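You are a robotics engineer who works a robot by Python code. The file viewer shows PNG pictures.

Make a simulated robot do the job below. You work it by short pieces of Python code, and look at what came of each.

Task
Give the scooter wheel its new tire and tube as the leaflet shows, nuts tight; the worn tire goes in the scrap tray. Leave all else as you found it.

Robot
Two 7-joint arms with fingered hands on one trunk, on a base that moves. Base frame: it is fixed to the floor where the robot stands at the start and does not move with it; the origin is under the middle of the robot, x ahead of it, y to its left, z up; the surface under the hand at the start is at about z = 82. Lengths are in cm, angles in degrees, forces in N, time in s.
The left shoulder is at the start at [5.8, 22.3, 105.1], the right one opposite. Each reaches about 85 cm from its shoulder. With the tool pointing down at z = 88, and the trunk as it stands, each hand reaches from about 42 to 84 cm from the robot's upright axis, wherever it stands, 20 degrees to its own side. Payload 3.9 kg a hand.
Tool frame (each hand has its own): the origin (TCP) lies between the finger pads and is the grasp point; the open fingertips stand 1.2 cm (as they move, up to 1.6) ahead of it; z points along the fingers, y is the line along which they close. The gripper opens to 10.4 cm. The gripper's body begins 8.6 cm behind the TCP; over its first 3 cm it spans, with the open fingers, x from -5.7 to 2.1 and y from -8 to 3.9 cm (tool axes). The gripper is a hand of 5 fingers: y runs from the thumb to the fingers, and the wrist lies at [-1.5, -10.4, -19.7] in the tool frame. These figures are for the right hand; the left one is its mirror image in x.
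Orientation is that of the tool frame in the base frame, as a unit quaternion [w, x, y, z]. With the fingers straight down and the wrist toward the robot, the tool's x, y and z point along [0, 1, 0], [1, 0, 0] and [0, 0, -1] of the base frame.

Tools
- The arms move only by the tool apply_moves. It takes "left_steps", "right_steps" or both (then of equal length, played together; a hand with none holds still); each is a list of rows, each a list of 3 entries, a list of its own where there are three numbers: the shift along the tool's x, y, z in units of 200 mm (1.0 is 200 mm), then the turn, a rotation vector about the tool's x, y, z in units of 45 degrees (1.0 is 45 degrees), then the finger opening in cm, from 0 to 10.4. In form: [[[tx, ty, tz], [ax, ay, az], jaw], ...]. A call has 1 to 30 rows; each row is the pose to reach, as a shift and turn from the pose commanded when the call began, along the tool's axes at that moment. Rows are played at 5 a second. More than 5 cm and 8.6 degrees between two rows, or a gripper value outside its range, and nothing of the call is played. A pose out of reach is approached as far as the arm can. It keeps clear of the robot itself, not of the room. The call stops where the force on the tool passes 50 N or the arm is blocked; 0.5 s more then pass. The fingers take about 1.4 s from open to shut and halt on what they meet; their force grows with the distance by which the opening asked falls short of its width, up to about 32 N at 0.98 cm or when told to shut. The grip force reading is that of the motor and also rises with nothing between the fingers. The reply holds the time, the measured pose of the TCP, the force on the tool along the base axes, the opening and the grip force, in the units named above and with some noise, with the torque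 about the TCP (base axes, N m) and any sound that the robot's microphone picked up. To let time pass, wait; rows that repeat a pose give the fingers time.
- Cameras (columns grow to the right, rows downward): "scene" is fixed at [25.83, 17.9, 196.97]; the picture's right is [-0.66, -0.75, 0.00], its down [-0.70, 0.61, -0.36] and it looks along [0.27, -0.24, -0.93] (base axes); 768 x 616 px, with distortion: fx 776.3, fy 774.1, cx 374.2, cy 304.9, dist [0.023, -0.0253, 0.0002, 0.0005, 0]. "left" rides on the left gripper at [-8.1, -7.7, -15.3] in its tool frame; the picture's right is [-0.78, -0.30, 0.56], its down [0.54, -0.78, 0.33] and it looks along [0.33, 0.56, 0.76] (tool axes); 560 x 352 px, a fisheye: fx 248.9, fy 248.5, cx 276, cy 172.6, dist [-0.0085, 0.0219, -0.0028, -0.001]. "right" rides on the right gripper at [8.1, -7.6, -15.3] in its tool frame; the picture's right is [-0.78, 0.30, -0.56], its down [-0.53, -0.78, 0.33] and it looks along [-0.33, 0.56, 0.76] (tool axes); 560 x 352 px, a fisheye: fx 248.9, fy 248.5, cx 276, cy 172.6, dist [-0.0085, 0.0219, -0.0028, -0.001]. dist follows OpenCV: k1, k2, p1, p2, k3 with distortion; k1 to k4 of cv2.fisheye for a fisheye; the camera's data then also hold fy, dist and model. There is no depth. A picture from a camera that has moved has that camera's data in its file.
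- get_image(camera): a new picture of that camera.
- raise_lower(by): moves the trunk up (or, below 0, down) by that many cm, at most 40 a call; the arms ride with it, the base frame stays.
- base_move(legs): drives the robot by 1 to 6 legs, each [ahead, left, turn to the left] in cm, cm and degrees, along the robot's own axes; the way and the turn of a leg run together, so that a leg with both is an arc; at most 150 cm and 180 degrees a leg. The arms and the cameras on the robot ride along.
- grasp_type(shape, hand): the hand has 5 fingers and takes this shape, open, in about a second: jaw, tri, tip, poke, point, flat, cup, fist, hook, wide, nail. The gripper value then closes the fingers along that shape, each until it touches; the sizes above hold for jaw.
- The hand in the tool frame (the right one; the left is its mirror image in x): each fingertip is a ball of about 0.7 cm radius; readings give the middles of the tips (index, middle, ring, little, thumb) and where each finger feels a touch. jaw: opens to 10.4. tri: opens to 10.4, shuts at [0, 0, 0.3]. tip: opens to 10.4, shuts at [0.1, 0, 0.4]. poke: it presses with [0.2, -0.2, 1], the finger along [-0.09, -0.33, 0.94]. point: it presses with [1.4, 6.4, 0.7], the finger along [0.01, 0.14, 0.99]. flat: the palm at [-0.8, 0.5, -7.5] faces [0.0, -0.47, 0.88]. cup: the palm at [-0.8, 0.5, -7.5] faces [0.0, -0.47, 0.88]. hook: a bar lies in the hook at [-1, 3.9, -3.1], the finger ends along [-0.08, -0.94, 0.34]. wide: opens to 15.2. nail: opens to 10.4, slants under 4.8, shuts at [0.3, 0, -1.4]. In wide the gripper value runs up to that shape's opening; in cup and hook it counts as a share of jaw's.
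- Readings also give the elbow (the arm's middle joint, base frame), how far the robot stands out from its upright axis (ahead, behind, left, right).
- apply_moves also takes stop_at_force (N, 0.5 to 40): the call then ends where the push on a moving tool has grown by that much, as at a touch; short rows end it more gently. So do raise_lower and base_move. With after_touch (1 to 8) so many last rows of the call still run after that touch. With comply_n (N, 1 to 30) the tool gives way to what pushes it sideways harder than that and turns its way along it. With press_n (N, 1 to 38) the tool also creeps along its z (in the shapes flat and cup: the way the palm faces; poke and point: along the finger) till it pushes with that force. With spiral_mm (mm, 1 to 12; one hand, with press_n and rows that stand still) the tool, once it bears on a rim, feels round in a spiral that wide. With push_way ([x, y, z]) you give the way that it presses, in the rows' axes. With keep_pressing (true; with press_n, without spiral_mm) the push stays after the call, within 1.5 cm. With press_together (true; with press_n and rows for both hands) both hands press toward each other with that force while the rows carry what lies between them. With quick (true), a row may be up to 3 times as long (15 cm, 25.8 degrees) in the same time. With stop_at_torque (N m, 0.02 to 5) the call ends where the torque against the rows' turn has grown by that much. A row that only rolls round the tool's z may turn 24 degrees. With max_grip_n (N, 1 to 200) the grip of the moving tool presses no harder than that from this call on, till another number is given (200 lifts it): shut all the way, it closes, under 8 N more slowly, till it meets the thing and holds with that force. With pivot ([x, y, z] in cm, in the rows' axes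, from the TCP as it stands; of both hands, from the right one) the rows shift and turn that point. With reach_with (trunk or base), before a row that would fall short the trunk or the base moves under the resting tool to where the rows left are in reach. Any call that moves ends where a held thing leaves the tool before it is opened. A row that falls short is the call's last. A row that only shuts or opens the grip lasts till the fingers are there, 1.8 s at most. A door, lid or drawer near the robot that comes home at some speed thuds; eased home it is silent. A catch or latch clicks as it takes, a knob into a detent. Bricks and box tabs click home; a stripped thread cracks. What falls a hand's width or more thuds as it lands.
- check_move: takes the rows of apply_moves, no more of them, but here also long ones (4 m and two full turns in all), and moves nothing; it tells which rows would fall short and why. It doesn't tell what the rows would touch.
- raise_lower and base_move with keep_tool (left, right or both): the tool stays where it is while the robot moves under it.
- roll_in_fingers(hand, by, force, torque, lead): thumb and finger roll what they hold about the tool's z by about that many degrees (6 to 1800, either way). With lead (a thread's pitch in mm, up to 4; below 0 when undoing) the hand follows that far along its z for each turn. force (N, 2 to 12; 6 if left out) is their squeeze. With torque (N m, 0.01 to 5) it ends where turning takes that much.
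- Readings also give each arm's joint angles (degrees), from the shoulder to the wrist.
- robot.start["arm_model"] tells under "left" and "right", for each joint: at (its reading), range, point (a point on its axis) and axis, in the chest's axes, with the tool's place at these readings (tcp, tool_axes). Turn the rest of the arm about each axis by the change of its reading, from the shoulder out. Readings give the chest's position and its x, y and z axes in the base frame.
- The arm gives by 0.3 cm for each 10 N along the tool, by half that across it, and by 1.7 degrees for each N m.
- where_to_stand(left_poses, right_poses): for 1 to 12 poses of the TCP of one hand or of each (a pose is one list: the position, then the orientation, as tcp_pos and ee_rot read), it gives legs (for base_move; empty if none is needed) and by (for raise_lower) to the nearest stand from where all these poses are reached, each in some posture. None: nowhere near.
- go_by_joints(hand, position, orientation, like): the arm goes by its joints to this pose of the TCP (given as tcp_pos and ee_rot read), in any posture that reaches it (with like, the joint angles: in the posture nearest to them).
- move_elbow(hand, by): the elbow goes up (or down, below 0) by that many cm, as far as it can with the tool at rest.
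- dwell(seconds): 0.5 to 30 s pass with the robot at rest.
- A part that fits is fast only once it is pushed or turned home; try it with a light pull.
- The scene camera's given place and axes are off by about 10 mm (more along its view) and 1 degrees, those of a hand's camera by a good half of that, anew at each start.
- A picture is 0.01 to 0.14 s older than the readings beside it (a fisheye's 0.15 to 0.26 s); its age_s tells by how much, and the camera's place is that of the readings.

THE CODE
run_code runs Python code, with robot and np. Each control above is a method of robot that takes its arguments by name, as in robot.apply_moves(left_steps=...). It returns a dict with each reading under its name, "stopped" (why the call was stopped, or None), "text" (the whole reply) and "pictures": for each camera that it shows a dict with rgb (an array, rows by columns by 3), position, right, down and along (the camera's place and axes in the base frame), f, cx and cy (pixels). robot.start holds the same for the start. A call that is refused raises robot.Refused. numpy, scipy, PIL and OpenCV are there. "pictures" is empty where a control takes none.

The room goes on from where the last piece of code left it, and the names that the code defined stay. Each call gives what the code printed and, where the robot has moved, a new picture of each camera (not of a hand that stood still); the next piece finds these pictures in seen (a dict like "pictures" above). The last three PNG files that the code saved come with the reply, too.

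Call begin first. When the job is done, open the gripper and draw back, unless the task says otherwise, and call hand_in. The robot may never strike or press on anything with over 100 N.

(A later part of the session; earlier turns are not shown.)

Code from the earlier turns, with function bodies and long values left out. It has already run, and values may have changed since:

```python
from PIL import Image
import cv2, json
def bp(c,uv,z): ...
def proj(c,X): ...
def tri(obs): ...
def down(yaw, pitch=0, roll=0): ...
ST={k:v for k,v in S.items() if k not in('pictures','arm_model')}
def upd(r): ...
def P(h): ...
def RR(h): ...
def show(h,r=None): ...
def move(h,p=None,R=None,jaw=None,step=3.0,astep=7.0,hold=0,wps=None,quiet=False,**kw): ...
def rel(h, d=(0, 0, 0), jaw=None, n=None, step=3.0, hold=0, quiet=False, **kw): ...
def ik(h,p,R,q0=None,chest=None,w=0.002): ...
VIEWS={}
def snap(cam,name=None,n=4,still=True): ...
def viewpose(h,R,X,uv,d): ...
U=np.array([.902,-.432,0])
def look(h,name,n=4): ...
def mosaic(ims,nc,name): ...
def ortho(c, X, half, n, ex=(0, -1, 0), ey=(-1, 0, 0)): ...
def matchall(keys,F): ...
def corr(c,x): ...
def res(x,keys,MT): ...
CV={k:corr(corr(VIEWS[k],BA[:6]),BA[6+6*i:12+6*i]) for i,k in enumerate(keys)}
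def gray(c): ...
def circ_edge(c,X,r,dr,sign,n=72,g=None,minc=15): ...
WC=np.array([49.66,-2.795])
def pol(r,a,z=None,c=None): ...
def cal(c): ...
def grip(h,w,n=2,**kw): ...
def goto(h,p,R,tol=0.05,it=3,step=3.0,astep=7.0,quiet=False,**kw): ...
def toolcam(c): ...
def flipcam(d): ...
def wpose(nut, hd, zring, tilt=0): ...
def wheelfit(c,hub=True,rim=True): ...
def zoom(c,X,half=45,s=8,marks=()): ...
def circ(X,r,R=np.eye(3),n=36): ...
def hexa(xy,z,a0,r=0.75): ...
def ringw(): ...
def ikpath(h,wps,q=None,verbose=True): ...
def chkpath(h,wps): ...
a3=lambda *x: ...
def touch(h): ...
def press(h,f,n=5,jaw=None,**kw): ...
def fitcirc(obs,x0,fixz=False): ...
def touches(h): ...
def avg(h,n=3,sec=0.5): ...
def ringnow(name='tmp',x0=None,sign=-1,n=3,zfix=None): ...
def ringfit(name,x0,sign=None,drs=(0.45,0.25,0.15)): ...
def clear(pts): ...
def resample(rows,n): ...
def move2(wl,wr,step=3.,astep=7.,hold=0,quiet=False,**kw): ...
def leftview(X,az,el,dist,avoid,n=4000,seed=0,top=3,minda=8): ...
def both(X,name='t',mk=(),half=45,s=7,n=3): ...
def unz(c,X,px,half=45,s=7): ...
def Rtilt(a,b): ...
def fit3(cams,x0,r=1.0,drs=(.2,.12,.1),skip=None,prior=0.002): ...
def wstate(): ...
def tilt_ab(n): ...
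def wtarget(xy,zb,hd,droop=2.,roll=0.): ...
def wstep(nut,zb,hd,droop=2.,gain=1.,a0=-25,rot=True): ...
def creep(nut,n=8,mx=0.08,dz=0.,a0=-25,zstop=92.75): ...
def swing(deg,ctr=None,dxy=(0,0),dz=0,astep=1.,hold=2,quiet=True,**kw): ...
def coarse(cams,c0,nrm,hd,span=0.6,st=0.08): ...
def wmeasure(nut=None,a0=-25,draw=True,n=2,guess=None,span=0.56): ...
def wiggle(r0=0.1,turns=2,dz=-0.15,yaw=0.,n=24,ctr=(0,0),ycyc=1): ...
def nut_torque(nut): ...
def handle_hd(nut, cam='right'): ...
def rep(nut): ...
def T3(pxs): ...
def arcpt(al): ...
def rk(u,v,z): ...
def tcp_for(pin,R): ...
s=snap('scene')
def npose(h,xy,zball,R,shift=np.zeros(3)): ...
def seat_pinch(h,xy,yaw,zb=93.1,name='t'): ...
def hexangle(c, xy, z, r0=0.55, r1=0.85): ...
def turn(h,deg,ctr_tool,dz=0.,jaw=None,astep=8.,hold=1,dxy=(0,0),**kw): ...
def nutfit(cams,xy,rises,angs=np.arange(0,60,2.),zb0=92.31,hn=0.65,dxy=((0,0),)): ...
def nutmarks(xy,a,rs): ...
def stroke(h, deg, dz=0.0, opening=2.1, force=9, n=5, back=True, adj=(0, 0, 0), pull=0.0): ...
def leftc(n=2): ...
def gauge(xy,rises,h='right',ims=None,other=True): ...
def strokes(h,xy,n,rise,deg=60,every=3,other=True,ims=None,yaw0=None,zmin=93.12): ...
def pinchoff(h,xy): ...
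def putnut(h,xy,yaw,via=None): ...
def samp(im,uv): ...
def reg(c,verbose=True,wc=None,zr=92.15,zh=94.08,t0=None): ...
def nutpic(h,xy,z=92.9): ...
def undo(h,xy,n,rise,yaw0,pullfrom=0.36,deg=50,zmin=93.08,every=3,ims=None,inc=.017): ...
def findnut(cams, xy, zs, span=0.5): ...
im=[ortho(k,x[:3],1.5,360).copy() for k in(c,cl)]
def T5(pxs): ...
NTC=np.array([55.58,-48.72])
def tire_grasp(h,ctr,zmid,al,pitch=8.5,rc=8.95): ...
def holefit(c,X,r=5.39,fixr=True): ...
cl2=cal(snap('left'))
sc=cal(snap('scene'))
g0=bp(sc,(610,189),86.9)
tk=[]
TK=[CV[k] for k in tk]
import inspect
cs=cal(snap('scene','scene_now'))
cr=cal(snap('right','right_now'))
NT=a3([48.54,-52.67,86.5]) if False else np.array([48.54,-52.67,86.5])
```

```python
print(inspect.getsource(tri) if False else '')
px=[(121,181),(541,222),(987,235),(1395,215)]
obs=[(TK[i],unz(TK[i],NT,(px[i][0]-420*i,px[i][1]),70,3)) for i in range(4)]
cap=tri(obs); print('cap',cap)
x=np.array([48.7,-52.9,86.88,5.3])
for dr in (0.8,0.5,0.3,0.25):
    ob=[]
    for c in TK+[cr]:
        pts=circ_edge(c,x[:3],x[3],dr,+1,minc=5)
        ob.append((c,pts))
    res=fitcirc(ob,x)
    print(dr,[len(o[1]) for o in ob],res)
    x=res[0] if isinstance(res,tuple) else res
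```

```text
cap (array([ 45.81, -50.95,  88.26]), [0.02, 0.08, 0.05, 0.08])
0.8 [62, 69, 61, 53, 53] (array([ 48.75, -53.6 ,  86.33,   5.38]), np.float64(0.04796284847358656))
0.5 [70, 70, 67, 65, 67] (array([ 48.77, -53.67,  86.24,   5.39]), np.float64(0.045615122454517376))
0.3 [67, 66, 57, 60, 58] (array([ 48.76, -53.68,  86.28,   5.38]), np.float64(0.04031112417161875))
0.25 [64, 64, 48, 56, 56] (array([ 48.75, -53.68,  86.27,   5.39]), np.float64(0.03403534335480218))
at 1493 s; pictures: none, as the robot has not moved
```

```python
import cv2
def drawc(c,X,half,s,circles):
    im=np.array(zoom(c,X,half,s))
    u0=proj(c,X)
    return im
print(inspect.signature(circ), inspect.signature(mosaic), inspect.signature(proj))
tiles=[]
for c in TK:
    m=list(circ(x[:3],x[3],36)) if True else None
    tiles.append(zoom(c,np.array([48.75,-53.6,86.3]),70,5,marks=m))
im=mosaic(tiles,2) if 'cols' in str(inspect.signature(mosaic)) or len(inspect.signature(mosaic).parameters)>1 else mosaic(tiles)
print(type(im))
```

```text
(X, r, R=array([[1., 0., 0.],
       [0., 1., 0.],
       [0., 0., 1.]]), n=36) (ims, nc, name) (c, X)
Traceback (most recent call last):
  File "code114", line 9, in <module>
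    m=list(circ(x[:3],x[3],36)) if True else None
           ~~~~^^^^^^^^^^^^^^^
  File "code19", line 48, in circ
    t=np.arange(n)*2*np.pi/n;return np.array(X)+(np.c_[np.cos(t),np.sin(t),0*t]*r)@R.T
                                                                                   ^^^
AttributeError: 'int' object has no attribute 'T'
at 1493 s; pictures: none, as the robot has not moved
```

```python
tiles=[]
for c in TK:
    m=list(circ(x[:3],x[3]))
    tiles.append(zoom(c,np.array([48.75,-53.6,86.3]),70,4,marks=m))
mosaic(tiles,2,'nt.png')
for c in TK: print(c['position'])
```

```text
Traceback (most recent call last):
  File "code115", line 4, in <module>
    tiles.append(zoom(c,np.array([48.75,-53.6,86.3]),70,4,marks=m))
                 ~~~~^^^^^^^^^^^^^^^^^^^^^^^^^^^^^^^^^^^^^^^^^^^^^
  File "code19", line 44, in zoom
    for pts,col in marks:
        ^^^^^^^
ValueError: too many values to unpack (expected 2)
at 1493 s; pictures: none, as the robot has not moved
```

```python
tiles=[]
for c in TK:
    m=[(circ(x[:3],x[3]),(255,0,0)),(circ([x[0],x[1],82.0],5.3),(0,255,0))]
    tiles.append(zoom(c,np.array([48.75,-53.6,86.3]),70,4,marks=m))
mosaic(tiles,2,'nt.png')
for c in TK: print(c['position'])
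```

```text
[ 43.31 -57.84 112.13]
[ 41.53 -54.95 112.24]
[ 33.62 -54.04 111.12]
[ 38.62 -53.83 112.14]
at 1493 s; pictures: nt.png
```

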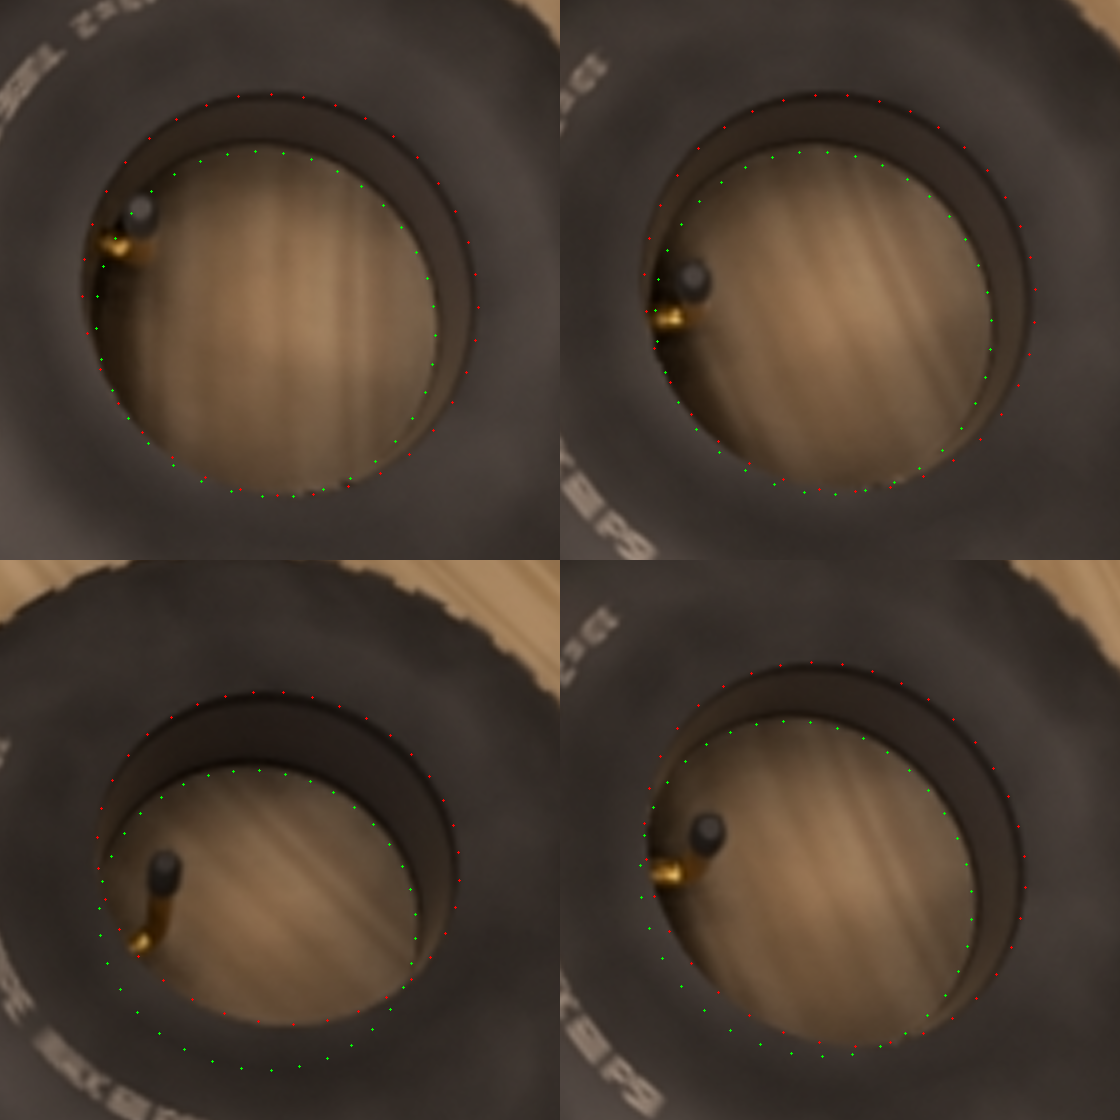

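```python
NTC=np.array([48.75,-53.68]); VAZ=np.degrees(np.arctan2(-50.95+53.68,45.81-48.75)); print(VAZ)
pg,Rg=tire_grasp('right',NTC,84.88,-120)
print(pg,Rg)
ps,Rs=tire_grasp('right',WC[:2],89.4,-102); print(ps,Rs)
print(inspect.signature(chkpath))
r=move('right',pg+np.array([0,0,9]),Rg,jaw=8.6)
show(r) if 'show' in globals() else None
c=cal(snap('right','pre'))
tiles=[zoom(c,np.array([48.75,-53.6,86.3]),100,4,marks=[(circ([*NTC,86.27],5.39),(255,0,0)),(circ([*NTC,85],12.55),(0,255,0))])]
mosaic(tiles,1,'nt.png')
```

```text
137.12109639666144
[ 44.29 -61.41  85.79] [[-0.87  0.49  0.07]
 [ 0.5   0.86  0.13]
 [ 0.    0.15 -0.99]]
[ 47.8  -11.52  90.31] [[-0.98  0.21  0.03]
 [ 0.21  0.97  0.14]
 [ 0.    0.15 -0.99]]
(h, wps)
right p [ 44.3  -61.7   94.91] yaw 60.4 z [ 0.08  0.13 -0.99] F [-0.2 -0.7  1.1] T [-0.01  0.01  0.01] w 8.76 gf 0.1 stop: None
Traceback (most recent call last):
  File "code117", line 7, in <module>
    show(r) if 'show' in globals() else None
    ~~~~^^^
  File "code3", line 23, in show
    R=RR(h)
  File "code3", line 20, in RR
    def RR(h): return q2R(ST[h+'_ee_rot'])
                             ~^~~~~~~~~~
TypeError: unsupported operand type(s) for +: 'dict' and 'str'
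at 1495 s; pictures: scene, right
```

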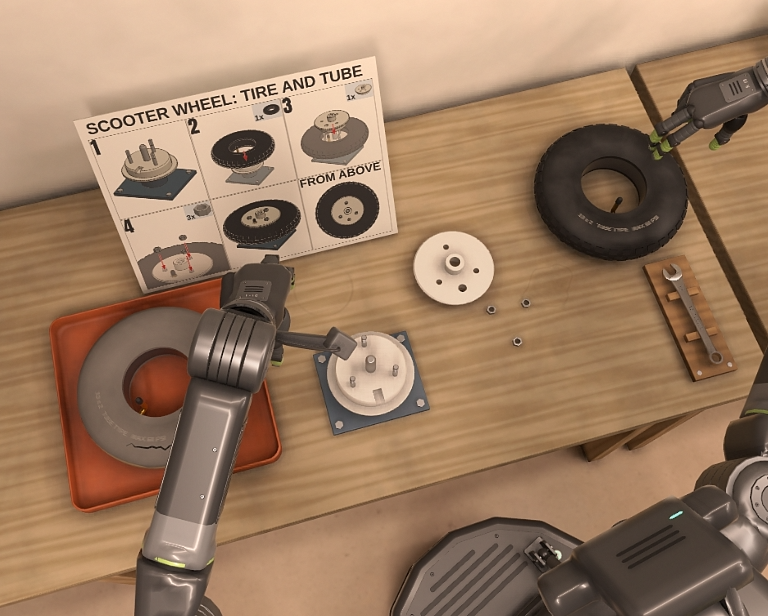

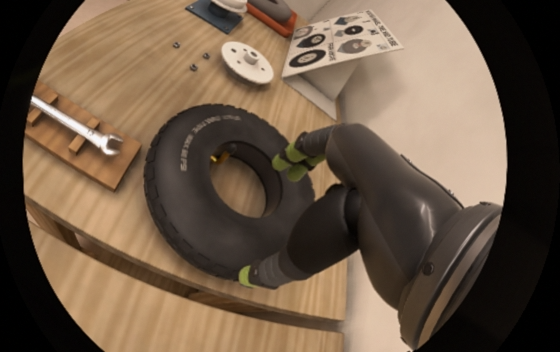

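```python
goto('right',pg+np.array([0,0,7]),Rg)
c=cal(snap('right','pre'))
x2=x.copy()
for dr in (0.5,0.3):
    pts=circ_edge(c,x2[:3],x2[3],dr,+1,minc=4)
    res=fitcirc([(c,pts)],x2,fixz=True); print(len(pts),res); x2=res[0]
tiles=[zoom(c,np.array([48.75,-53.6,86.3]),100,4,marks=[(circ([*NTC,86.27],5.39),(255,0,0)),(circ([*NTC,85],12.55),(0,255,0))])]
mosaic(tiles,1,'nt.png')
print(ST['right_joints'] if 'right_joints' in ST else [k for k in ST.keys()])
ph,Rh=tire_grasp('right',NTC,99.5,-120,9.5); ph2,Rh2=tire_grasp('right',WC[:2],99.5,-102,9.5)
print(chkpath('right',[(pg,Rg),(ph,Rh),(ph2,Rh2),(ps,Rs)]))
```

```text
right p [ 44.22 -61.45  92.79] yaw 59.8 z [ 0.07  0.12 -0.99] F [-0.7 -0.2 -0.3] T [-0.03  0.01  0.01] w 8.76 gf 0.0 stop: None
60 (array([ 48.89, -53.62,  86.27,   5.41]), np.float64(0.045369038390000505))
51 (array([ 48.88, -53.63,  86.27,   5.42]), np.float64(0.02958536447102933))
['stopped', 'text', 'time', 'left_tcp_pos', 'left_ee_rot', 'left_wrist_force', 'left_wrist_torque', 'left_gripper_width', 'left_gripper_force', 'left_shape', 'left_fingertips', 'left_joint angles', 'left_elbow', 'right_tcp_pos', 'right_ee_rot', 'right_wrist_force', 'right_wrist_torque', 'right_gripper_width', 'right_gripper_force', 'right_shape', 'right_fingertips', 'right_joint angles', 'right_elbow', 'trunk travel left (down, up)', 'robot x, y, heading', 'stands out', 'chest position', 'chest axes', "left joints allow a turn about the tool's z of", "right joints allow a turn about the tool's z of", 'left_mean force', 'right_mean force', 'right_touch', 'stopped in row 10 (right hand)', 'stopped in row 19 (right hand)', 'right hand out of reach, approached as far as the arm can', 'stopped in row 4 (right hand)', 'stopped in row 7 (right hand)', 'stopped in row 12 (right hand)',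 'fingers rolled', 'strokes', 'left_touch', 'stopped in row 5 (right hand)', 'stopped in row 13 (right hand)', 'stopped in row 12 (left hand)', 'stopped in row 15 (right hand)']
(12, 'every row is in reach\nright fingertips at the last pose, as now bent (base frame): [[47.8, -6.3, 90.8], [49.5, -6.7, 90.7], [49.8, -13.4, 95.8], [50.8, -13.8, 96.4], [46.6, -16.3, 89.3]]')
at 1499 s; pictures: scene, right, nt.png
```

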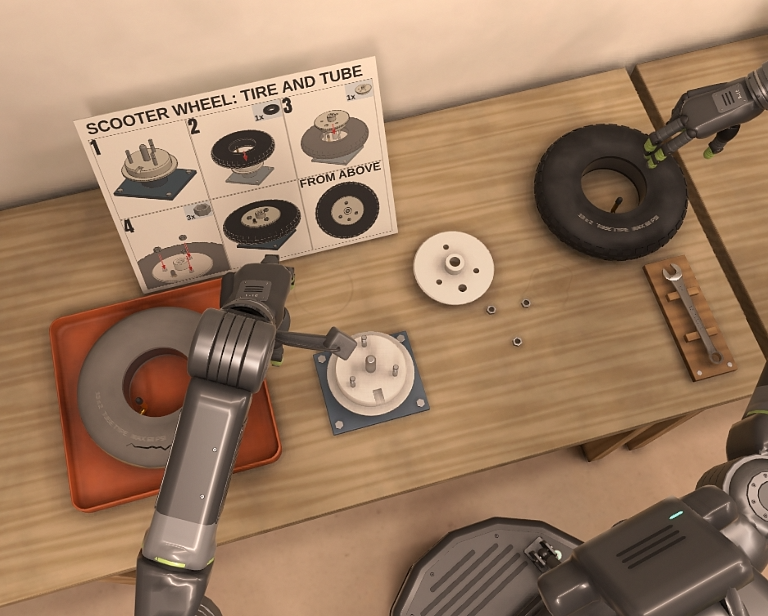

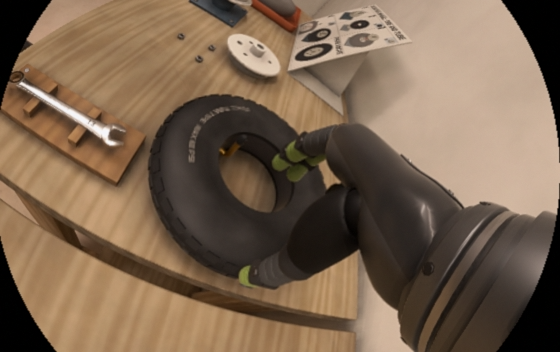

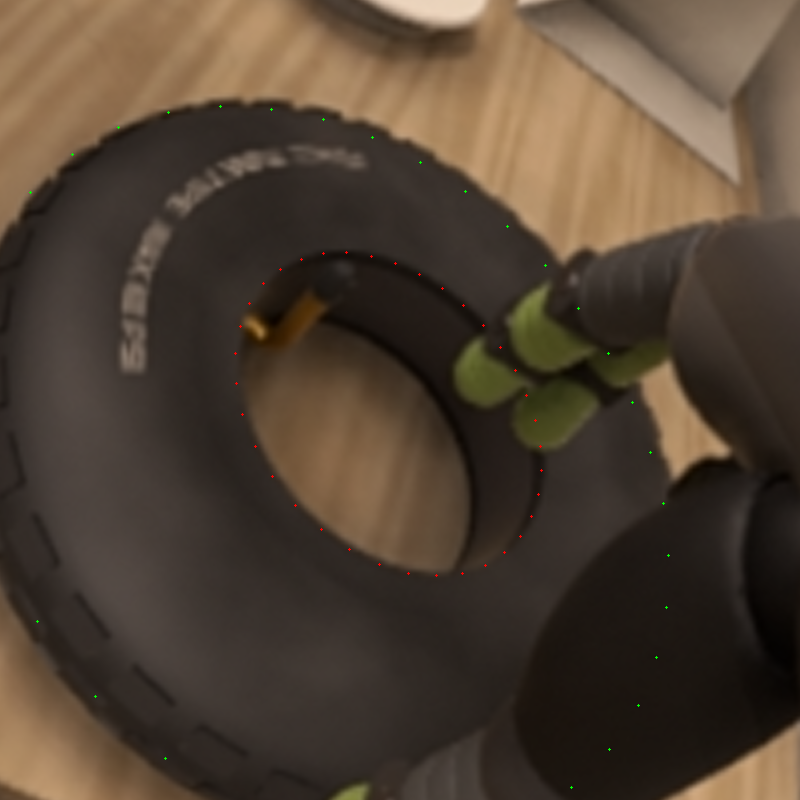

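```python
NTC=np.array([48.84,-53.64])
pg,Rg=tire_grasp('right',NTC,84.88,-120)
r=move('right',pg+np.array([0,0,3]),Rg,step=1.5,stop_at_force=5)
if not r['stopped']:
    r=move('right',pg,Rg,step=0.8,stop_at_force=5)
print(r['stopped'], touches('right') if 'touches' in globals() else '')
print(ST['right_fingertips'])
```

```text
right p [ 44.48 -61.25  88.74] yaw 60.4 z [ 0.07  0.13 -0.99] F [ 0.4 -1.   1. ] T [-0.01  0.03 -0.02] w 8.76 gf 0.1 stop: None
right p [ 44.41 -61.2   85.98] yaw 60.0 z [ 0.07  0.13 -0.99] F [-0.2 -0.1 -0.1] T [-0.01 -0.05 -0.05] w 8.76 gf 0.1 stop: None
None [None, None, None, None, None]
[[0.88, 4.96, 0.43], [-0.95, 4.89, 0.39], [-2.49, -0.75, -5.58], [-3.64, -0.77, -6.23], [-0.02, -5.14, 0.29]]
at 1503 s; pictures: scene, right
```

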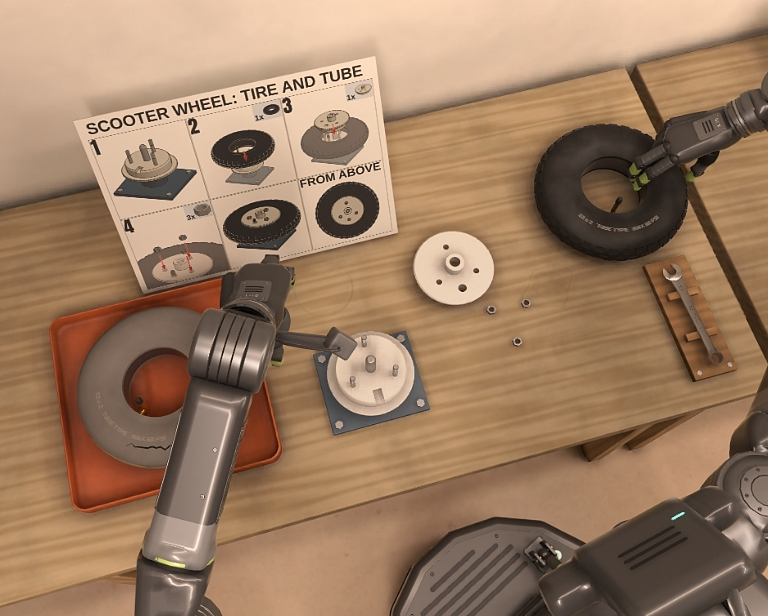

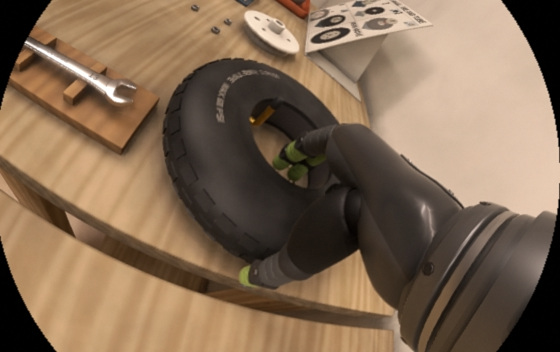

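```python
goto('right',pg,Rg,quiet=True)
r=grip('right',0,4,max_grip_n=7); show('right'); print(touches('right'))
r=grip('right',0,4,max_grip_n=200); show('right'); print(touches('right'), ST['right_fingertips'])
TG=(P('right').copy(),RR('right').copy())
CV['tg0']=cal(snap('right'))
p1,R1=tire_grasp('right',NTC,87.5,-120,9.5)
r=move('right',p1,R1,step=0.7,hold=3); print(touches('right'), ST['right_fingertips'])
CV['tg1']=cal(snap('right'))
```

```text
right p [ 44.38 -61.19  85.8 ] yaw 60.5 z [ 0.08  0.13 -0.99] F [0.7 1.3 0. ] T [-0.06  0.04 -0.01] w 6.84 gf 7.2 stop: None
[array([0.94, 3.56, 0.31]), array([-0.94,  3.5 ,  0.31]), None, None, array([ 0.11, -3.68,  0.35])]
right p [ 44.33 -61.2   85.81] yaw 60.6 z [ 0.08  0.12 -0.99] F [-0.3  0.4 -0.3] T [-0.15  0.1   0.07] w 6.02 gf 32.3 stop: None
[array([0.78, 3.64, 0.38]), array([-0.95,  3.57,  0.24]), None, None, array([ 0.02, -3.6 ,  0.36])] [[0.74, 4.05, 0.32], [-0.92, 3.98, 0.43], [-2.43, -0.46, -6.46], [-3.66, -0.56, -7.02], [0.01, -4.14, 0.26]]
right p [ 44.25 -61.64  88.34] yaw 59.6 z [ 0.08  0.15 -0.98] F [-0.4 -0.2 -5.8] T [-0.38  0.22  0.  ] w 5.83 gf 32.0 stop: None
[array([0.79, 3.65, 0.39]), array([-0.95,  3.54,  0.29]), None, None, array([ 0.01, -3.66,  0.38])] [[0.74, 4.05, 0.32], [-0.92, 3.86, 0.37], [-2.43, -0.46, -6.46], [-3.66, -0.56, -7.02], [0.01, -4.14, 0.26]]
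at 1512 s; pictures: scene, right
```

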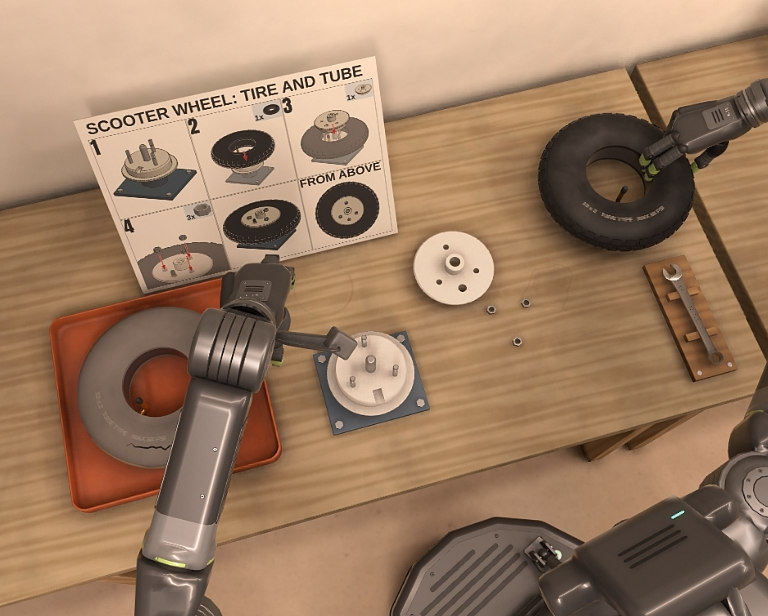

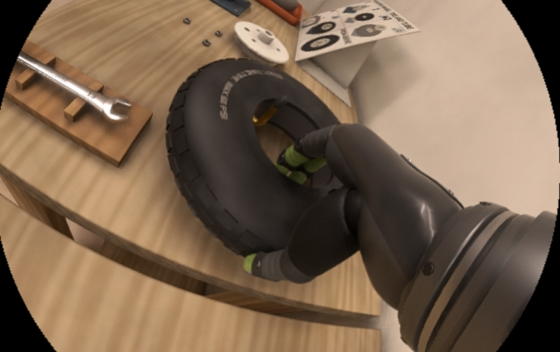

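```python
print(CV['bare']['position'], P('left'), RR('left'))
ph,Rh=tire_grasp('right',NTC,99.3,-120,9.5)
r=move('right',ph,Rh,step=1.5)
print(touches('right'))
assert not r['stopped']
ph2,Rh2=tire_grasp('right',WC[:2],99.3,-102,9.5)
r=move('right',ph2,Rh2,step=1.8,astep=3,hold=2)
print(touches('right'),ST['right_joint angles'])
cl=cal(snap('left','l'));cr=cal(snap('right','r'))
```

```text
[ 47.14   4.15 122.43] [ 57.73   5.16 107.18] [[ 0.67  0.74 -0.  ]
 [ 0.74 -0.67 -0.  ]
 [-0.    0.   -1.  ]]
right p [ 44.3  -61.41 100.13] yaw 60.0 z [ 0.08  0.15 -0.99] F [-0.3 -0.4 -5.3] T [-0.42  0.26  0.02] w 5.79 gf 31.7 stop: None
[array([0.84, 3.58, 0.44]), array([-1.  ,  3.55,  0.34]), None, None, array([ 0.  , -3.68,  0.38])]
right p [ 48.   -11.3  100.03] yaw 77.9 z [ 0.04  0.15 -0.99] F [ 0.  -0.1 -5.4] T [-0.47  0.07  0.01] w 5.72 gf 32.0 stop: None
[array([0.94, 3.61, 0.52]), array([-0.93,  3.62,  0.47]), None, None, array([-0.07, -3.61,  0.51])] [109.8, 51.6, -81.6, 102.6, 120.3, -62.7, -27.6]
at 1522 s; pictures: scene, right
```

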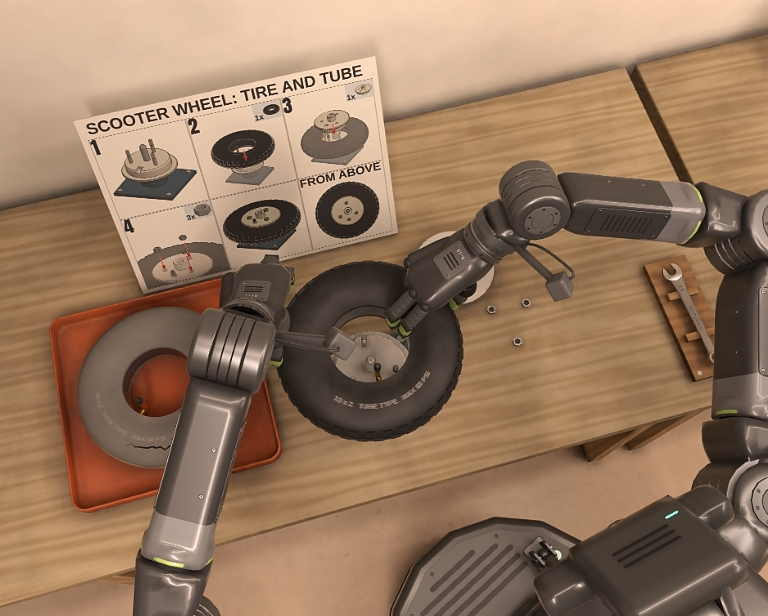

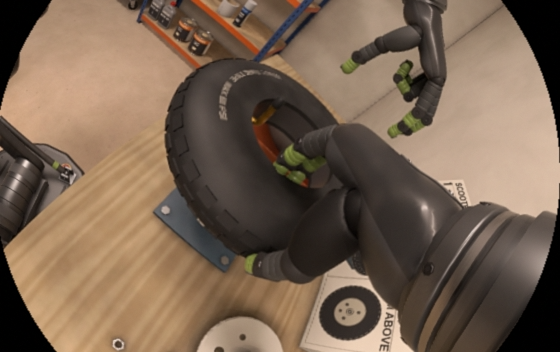

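```python
X=np.array([WC[0],WC[1],95.])
t1=zoom(cl,X,90,6,marks=[(circ([WC[0],WC[1],99.3+1.4],5.39),(255,0,0)),(circ([WC[0],WC[1],89.36],5.05),(0,255,0))])
t2=zoom(CV['bare'],X,90,6,marks=[(circ([WC[0],WC[1],89.36],5.05),(0,255,0))])
mosaic([t1,t2],2,'a.png')
Image.fromarray(cl['rgb'].astype(np.uint8)).resize((1120,704),Image.LANCZOS).save('b.png')
```

```text
at 1522 s; pictures: b.png
```

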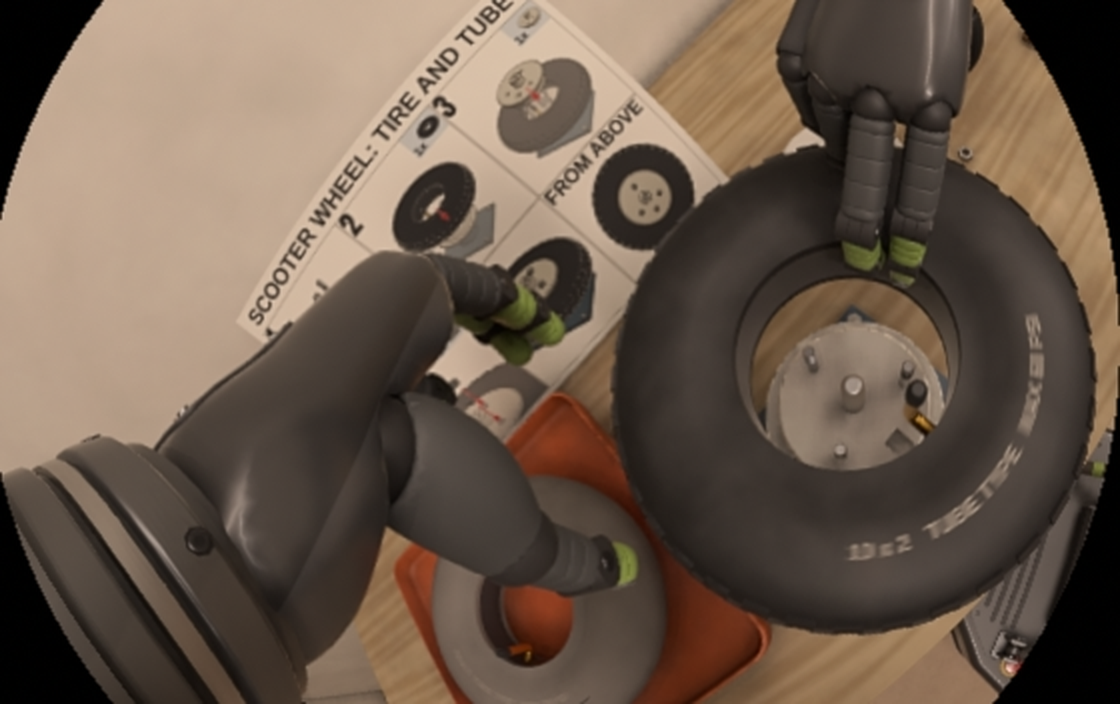

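```python
t1=zoom(cl,X,70,5,marks=[(circ([WC[0],WC[1],99.3+1.4],5.39),(255,0,0)),(circ([WC[0],WC[1],89.36],5.05),(0,255,0))])
t2=zoom(CV['bare'],X,70,5,marks=[(circ([WC[0],WC[1],89.36],5.05),(0,255,0))])
mosaic([t1,t2],2,'a2.png')
print(cl['position'],CV['bare']['position'])
```

```text
[ 47.22   4.4  122.47] [ 47.14   4.15 122.43]
at 1522 s; pictures: a2.png
```

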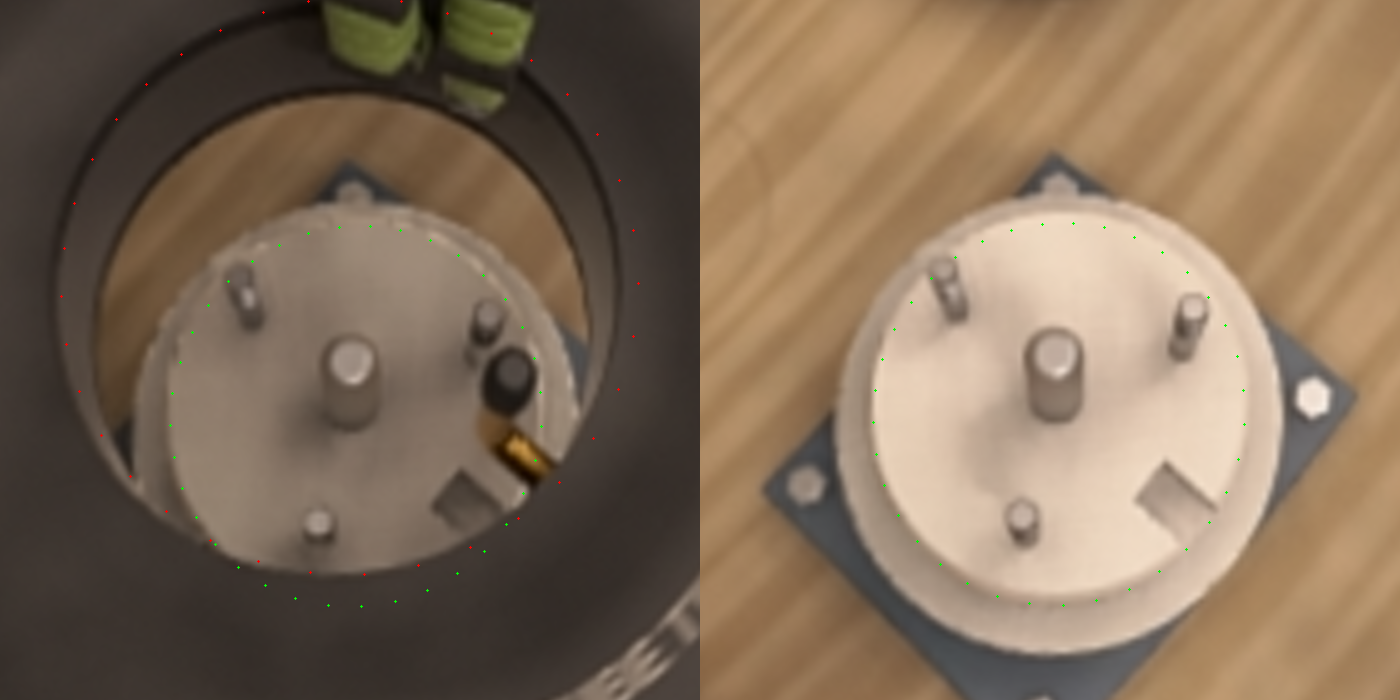

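```python
def fitfix(c,x0,sign,drs=(0.4,0.25,0.2),minc=4,free=(0,1),angs=None):
    from scipy.optimize import least_squares
    x0=np.array(x0,float)
    for dr in drs:
        pts=np.array(circ_edge(c,x0[:3],x0[3],dr,sign,minc=minc))
        def f(v):
            xx=x0.copy(); xx[list(free)]=v
            Q=np.array([bp(c,p,xx[2]) for p in pts])
            return np.hypot(Q[:,0]-xx[0],Q[:,1]-xx[1])-xx[3]
        s=least_squares(f,x0[list(free)],loss='soft_l1',f_scale=0.03)
        x0[list(free)]=s.x
    return x0,len(pts),np.median(np.abs(s.fun))
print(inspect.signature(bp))
cb=CV['bare']
print('drum',fitfix(cb,[WC[0]+.05,WC[1]-.3,89.36,5.1],-1,free=(0,1,3)))
print('flange',fitfix(cb,[WC[0]+.05,WC[1]-.3,86.7,6.4],-1,free=(0,1,3)))
p2,R2=tire_grasp('right',[WC[0]+.05,WC[1]-0.15],93.6,-102,9.5)
r=move('right',p2,R2,step=0.8,stop_at_force=4)
print(touches('right'))
cl=cal(snap('left','l'))
t1=zoom(cl,np.array([WC[0],WC[1],91]),55,7,marks=[(circ([WC[0],WC[1],93.6+1.4],5.39),(255,0,0)),(circ([WC[0],WC[1],89.36],5.05),(0,255,0))])
mosaic([t1],1,'a3.png')
```

```text
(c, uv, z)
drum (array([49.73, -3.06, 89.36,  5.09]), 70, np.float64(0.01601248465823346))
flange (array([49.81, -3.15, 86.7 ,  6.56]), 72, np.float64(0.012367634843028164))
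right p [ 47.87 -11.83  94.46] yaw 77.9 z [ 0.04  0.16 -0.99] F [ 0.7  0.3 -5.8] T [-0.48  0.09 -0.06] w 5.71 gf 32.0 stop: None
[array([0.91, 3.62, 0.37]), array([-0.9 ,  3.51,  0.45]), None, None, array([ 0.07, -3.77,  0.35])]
at 1524 s; pictures: scene, right, a3.png
```

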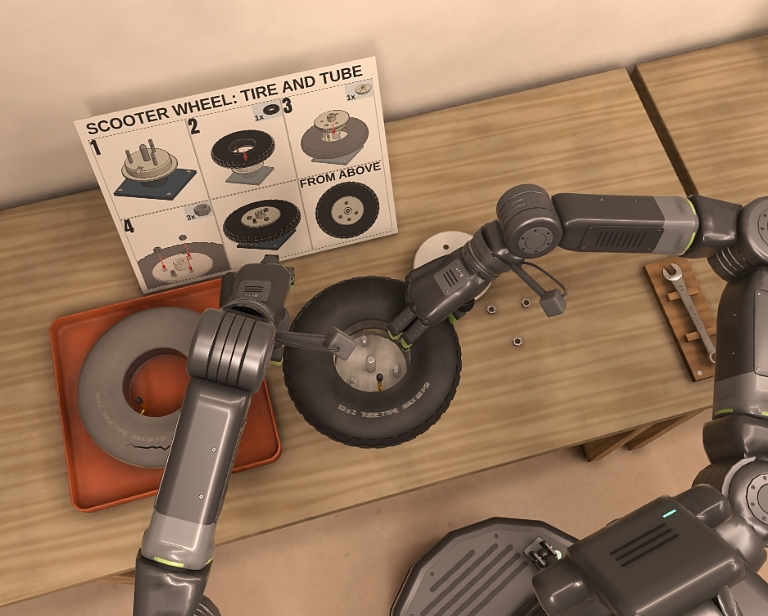

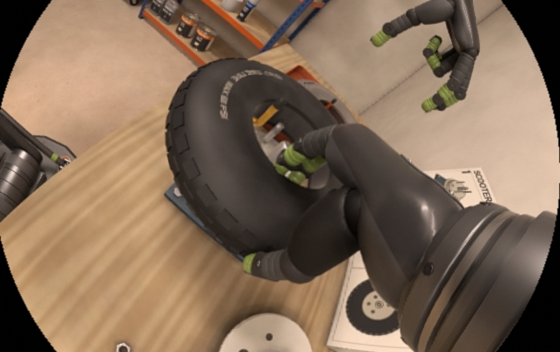

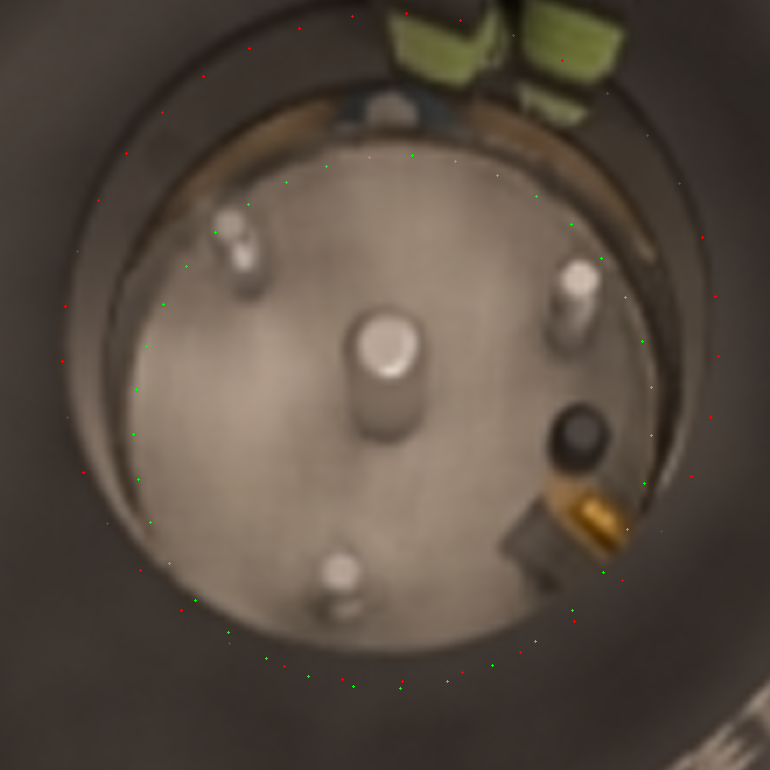

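```python
from scipy.ndimage import map_coordinates, gaussian_filter1d
from scipy.optimize import least_squares
def radprof(c,ctr,z,a,rs):
    g=np.asarray(c['rgbf'] if 'rgbf' in c else c['rgb'],float).mean(2)
    Q=np.c_[ctr[0]+rs*np.cos(np.radians(a)),ctr[1]+rs*np.sin(np.radians(a)),np.full(len(rs),z)]
    uv=np.array([proj(c,q) for q in Q]).reshape(-1,2)
    return map_coordinates(g,[uv[:,1],uv[:,0]],order=3)
def edges(c,ctr,z,angs,r0,dr,kind):
    out=[]
    rs=np.arange(r0-dr,r0+dr+1e-6,0.02)
    for a in angs:
        p=gaussian_filter1d(radprof(c,ctr,z,a,rs),2,mode='nearest')
        if kind=='min': i=np.argmin(p-np.linspace(p[0],p[-1],len(p)))
        elif kind=='fall': i=np.argmin(np.gradient(p))
        else: i=np.argmax(np.gradient(p))
        if 0<i<len(rs)-1: out.append([ctr[0]+rs[i]*np.cos(np.radians(a)),ctr[1]+rs[i]*np.sin(np.radians(a)),z])
    return np.array(out)
def cfit(Q,r=None):
    m=Q[:,:2].mean(0)
    if r is None:
        s=least_squares(lambda v:np.hypot(Q[:,0]-v[0],Q[:,1]-v[1])-v[2],[*WC[:2],5.3],loss='soft_l1',f_scale=.03)
    else:
        s=least_squares(lambda v:np.hypot(Q[:,0]-v[0],Q[:,1]-v[1])-r,WC[:2],loss='soft_l1',f_scale=.03)
    return s.x,np.median(np.abs(s.fun)),len(Q)
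def tiremeas(c,zmid,c0):
    zt=zmid+1.39
    for it in range(2):
        Q1=edges(c,c0,zt,list(range(-65,20,5))+list(range(-165,-130,5)),5.33,0.4 if it==0 else .25,'min')
        Q2=edges(c,c0,zt,list(range(60,145,5)),5.33,0.5 if it==0 else .25,'fall')
        f=cfit(np.r_[Q1,Q2]); c0=f[0][:2]
    return f,Q1,Q2
f,Q1,Q2=tiremeas(cl,93.6,[49.7,-3.4]); print('hole top',f)
Qd=edges(cl,[49.73,-3.06],89.36,list(range(-160,40,5)),5.05,0.35,'fall'); print('drum',cfit(Qd),cfit(Qd,5.09))
Qb=edges(cb,[49.73,-3.06],89.36,list(range(-160,40,5)),5.05,0.35,'fall'); print('drum bare',cfit(Qb),cfit(Qb,5.09))
Xz=np.array([WC[0],WC[1],91])
for nm,px,z in [('axle',(388,345),93.8),('A',(230,224),93.2),('C',(579,278),93.2),('B',(341,571),93.2),('cap',(581,432),93.6+3.4),('elbow',(560,492),93.6),('stem',(615,535),93.6),('n1',(502,545),89.36),('n2',(546,497),89.36)]:
    q=bp(cl,unz(cl,Xz,px,55,7),z); print(nm,q, np.hypot(*(q[:2]-f[0][:2])),np.degrees(np.arctan2(*(q[:2]-f[0][:2])[::-1])))
t1=zoom(cl,Xz,55,7,marks=[(np.r_[Q1,Q2],(255,0,0)),(Qd,(0,255,0))]); mosaic([t1],1,'a3.png')
```

```text
hole top (array([49.82, -3.14,  5.33]), np.float64(0.011144289453868694), 41)
drum (array([49.7 , -2.92,  5.16]), np.float64(0.012709311945550805), 40) (array([49.74, -3.  ]), np.float64(0.03521370915940736), 40)
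drum bare (array([49.73, -3.04,  5.1 ]), np.float64(0.02325902899899157), 40) (array([49.74, -3.05]), np.float64(0.0209767724696448), 40)
axle [49.69 -2.89 93.8 ] 0.28312965616981356 116.90693821056804
A [53.01 -4.41 93.2 ] 3.4353474925545977 -21.59256715304664
C [46.81 -4.95 93.2 ] 3.5164793263894394 -149.0414612814268
B [49.41  0.75 93.2 ] 3.9094188886410732 95.987952776215
cap [46.3  -1.59 97.  ] 3.8514354686963954 156.2515843476379
elbow [46.26 -1.38 93.6 ] 3.9742724537986103 153.70295682701902
stem [45.18 -0.97 93.6 ] 5.119900393559064 154.90191728242175
n1 [46.91 -1.02 89.36] 3.6025769572215083 143.91863961974462
n2 [46.35 -2.07 89.36] 3.6304987361254755 162.88674801515577
at 1524 s; pictures: a3.png
```

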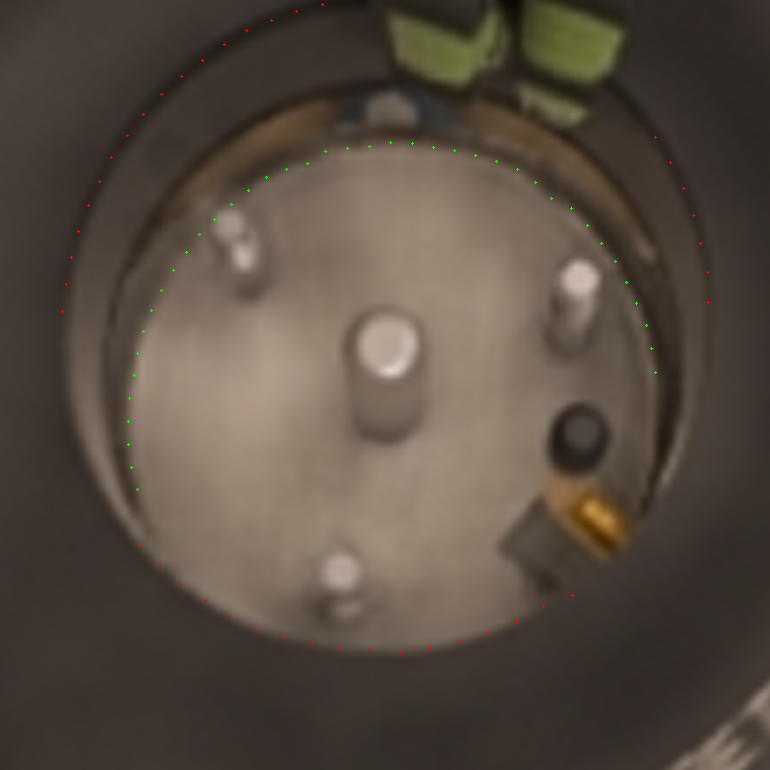

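```python
r=rel('right',(-0.09,0.2,-1.2),step=0.4,stop_at_force=3)
cl=cal(snap('left','l'))
zm=P('right')[2]-0.9
f,Q1,Q2=tiremeas(cl,zm,[49.73,-2.95]); print(zm,'hole top',f)
Qd=edges(cl,[49.73,-3.06],89.36,list(range(-160,40,5)),5.05,0.35,'fall'); print('drum',cfit(Qd),cfit(Qd,5.09))
t1=zoom(cl,Xz,55,7,marks=[(np.r_[Q1,Q2],(255,0,0)),(Qd,(0,255,0))]); mosaic([t1],1,'a3.png')
```

```text
right p [ 47.61 -11.52  93.31] yaw 77.9 z [ 0.04  0.16 -0.99] F [-0.8 -0.3 -5.8] T [-0.51  0.08 -0.01] w 5.71 gf 31.7 stop: None
92.41 hole top (array([49.67, -3.11,  5.35]), np.float64(0.0157701935376533), 41)
drum (array([49.73, -2.96,  5.15]), np.float64(0.02467071866147119), 40) (array([49.77, -3.03]), np.float64(0.03334653409908661), 40)
at 1526 s; pictures: scene, right, a3.png
```

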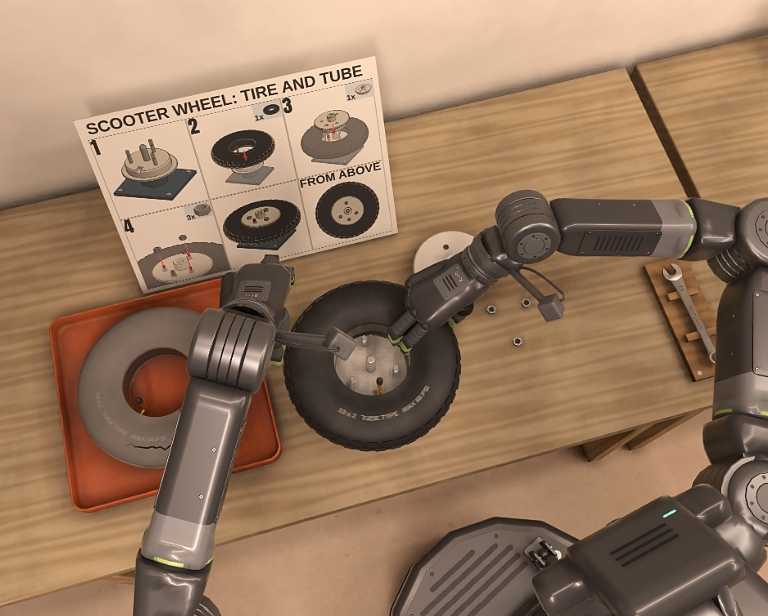

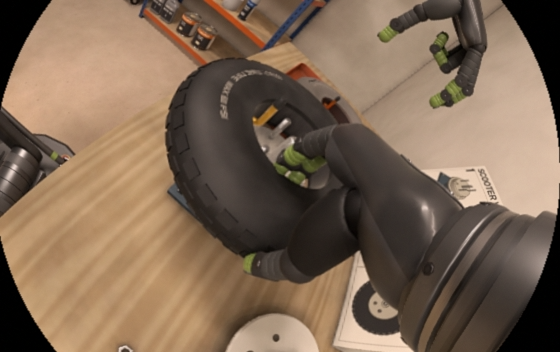

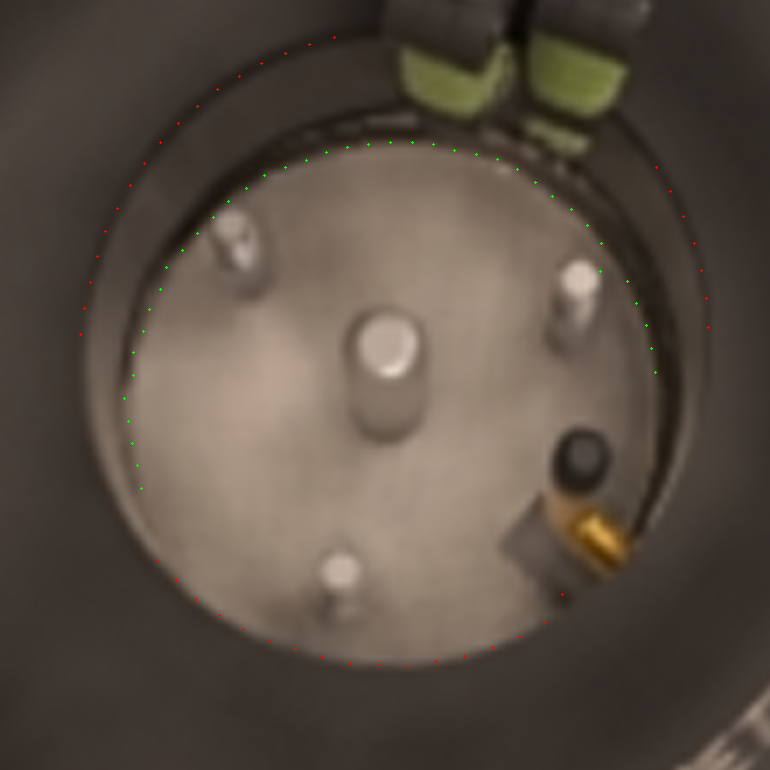

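```python
r=rel('right',(0.05,0.12,-0.5),step=0.3,stop_at_force=3)
for k in range(6):
    if r['stopped'] or P('right')[2]<90.0: break
    r=rel('right',(0,0,-0.5),step=0.25,stop_at_force=3)
print(avg('right') if 'avg' in globals() else '', touches('right'))
cl=cal(snap('left','l'))
t1=zoom(cl,Xz,55,7); mosaic([t1],1,'a3.png')
```

```text
right p [ 47.79 -11.47  92.85] yaw 77.9 z [ 0.04  0.16 -0.99] F [ 0.4  0.3 -5.4] T [-0.45  0.12 -0.02] w 5.7 gf 32.4 stop: None
right p [ 47.72 -11.44  92.29] yaw 77.9 z [ 0.04  0.16 -0.99] F [-0.3 -0.1 -5.4] T [-0.48  0.1  -0.01] w 5.7 gf 32.5 stop: None
right p [ 47.75 -11.51  91.85] yaw 77.9 z [ 0.04  0.16 -0.99] F [ 0.6  0.3 -4.9] T [-0.45  0.09 -0.07] w 5.7 gf 31.8 stop: None
right p [ 47.85 -11.4   91.44] yaw 77.9 z [ 0.04  0.16 -0.99] F [-1.   0.  -5.9] T [-0.52  0.09 -0.04] w 5.67 gf 32.0 stop: None
right p [ 47.71 -11.43  90.85] yaw 77.9 z [ 0.04  0.16 -0.99] F [ 1.   1.4 -5.2] T [-0.42  0.06 -0.03] w 5.67 gf 31.7 stop: None
right p [ 47.77 -11.53  90.76] yaw 78.4 z [ 0.03  0.16 -0.99] F [ 0.4  0.2 -4.6] T [-0.42  0.11 -0.01] w 5.69 gf 32.3 stop: stopped in row 2 (right hand): the force on the tool changed by as much as was asked; the commanded pose now lies on the row's line, as far along as the tool got
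{'F': array([ 0.09, -0.14, -4.27]), 'T': array([-0.42,  0.09, -0.  ]), 'touch': [array([0.88, 3.62, 0.37]), array([-0.88,  3.5 ,  0.42]), None, None, array([ 0.08, -3.69,  0.39])], 'tips': array([[ 0.87,  4.  ,  0.4 ],
       [-0.92,  3.86,  0.37],
       [-2.43, -0.46, -6.46],
       [-3.66, -0.56, -7.02],
       [ 0.08, -4.11,  0.31]])} [array([0.88, 3.58, 0.4 ]), array([-0.9 ,  3.57,  0.47]), None, None, array([ 0.08, -3.66,  0.41])]
at 1532 s; pictures: scene, right, a3.png
```

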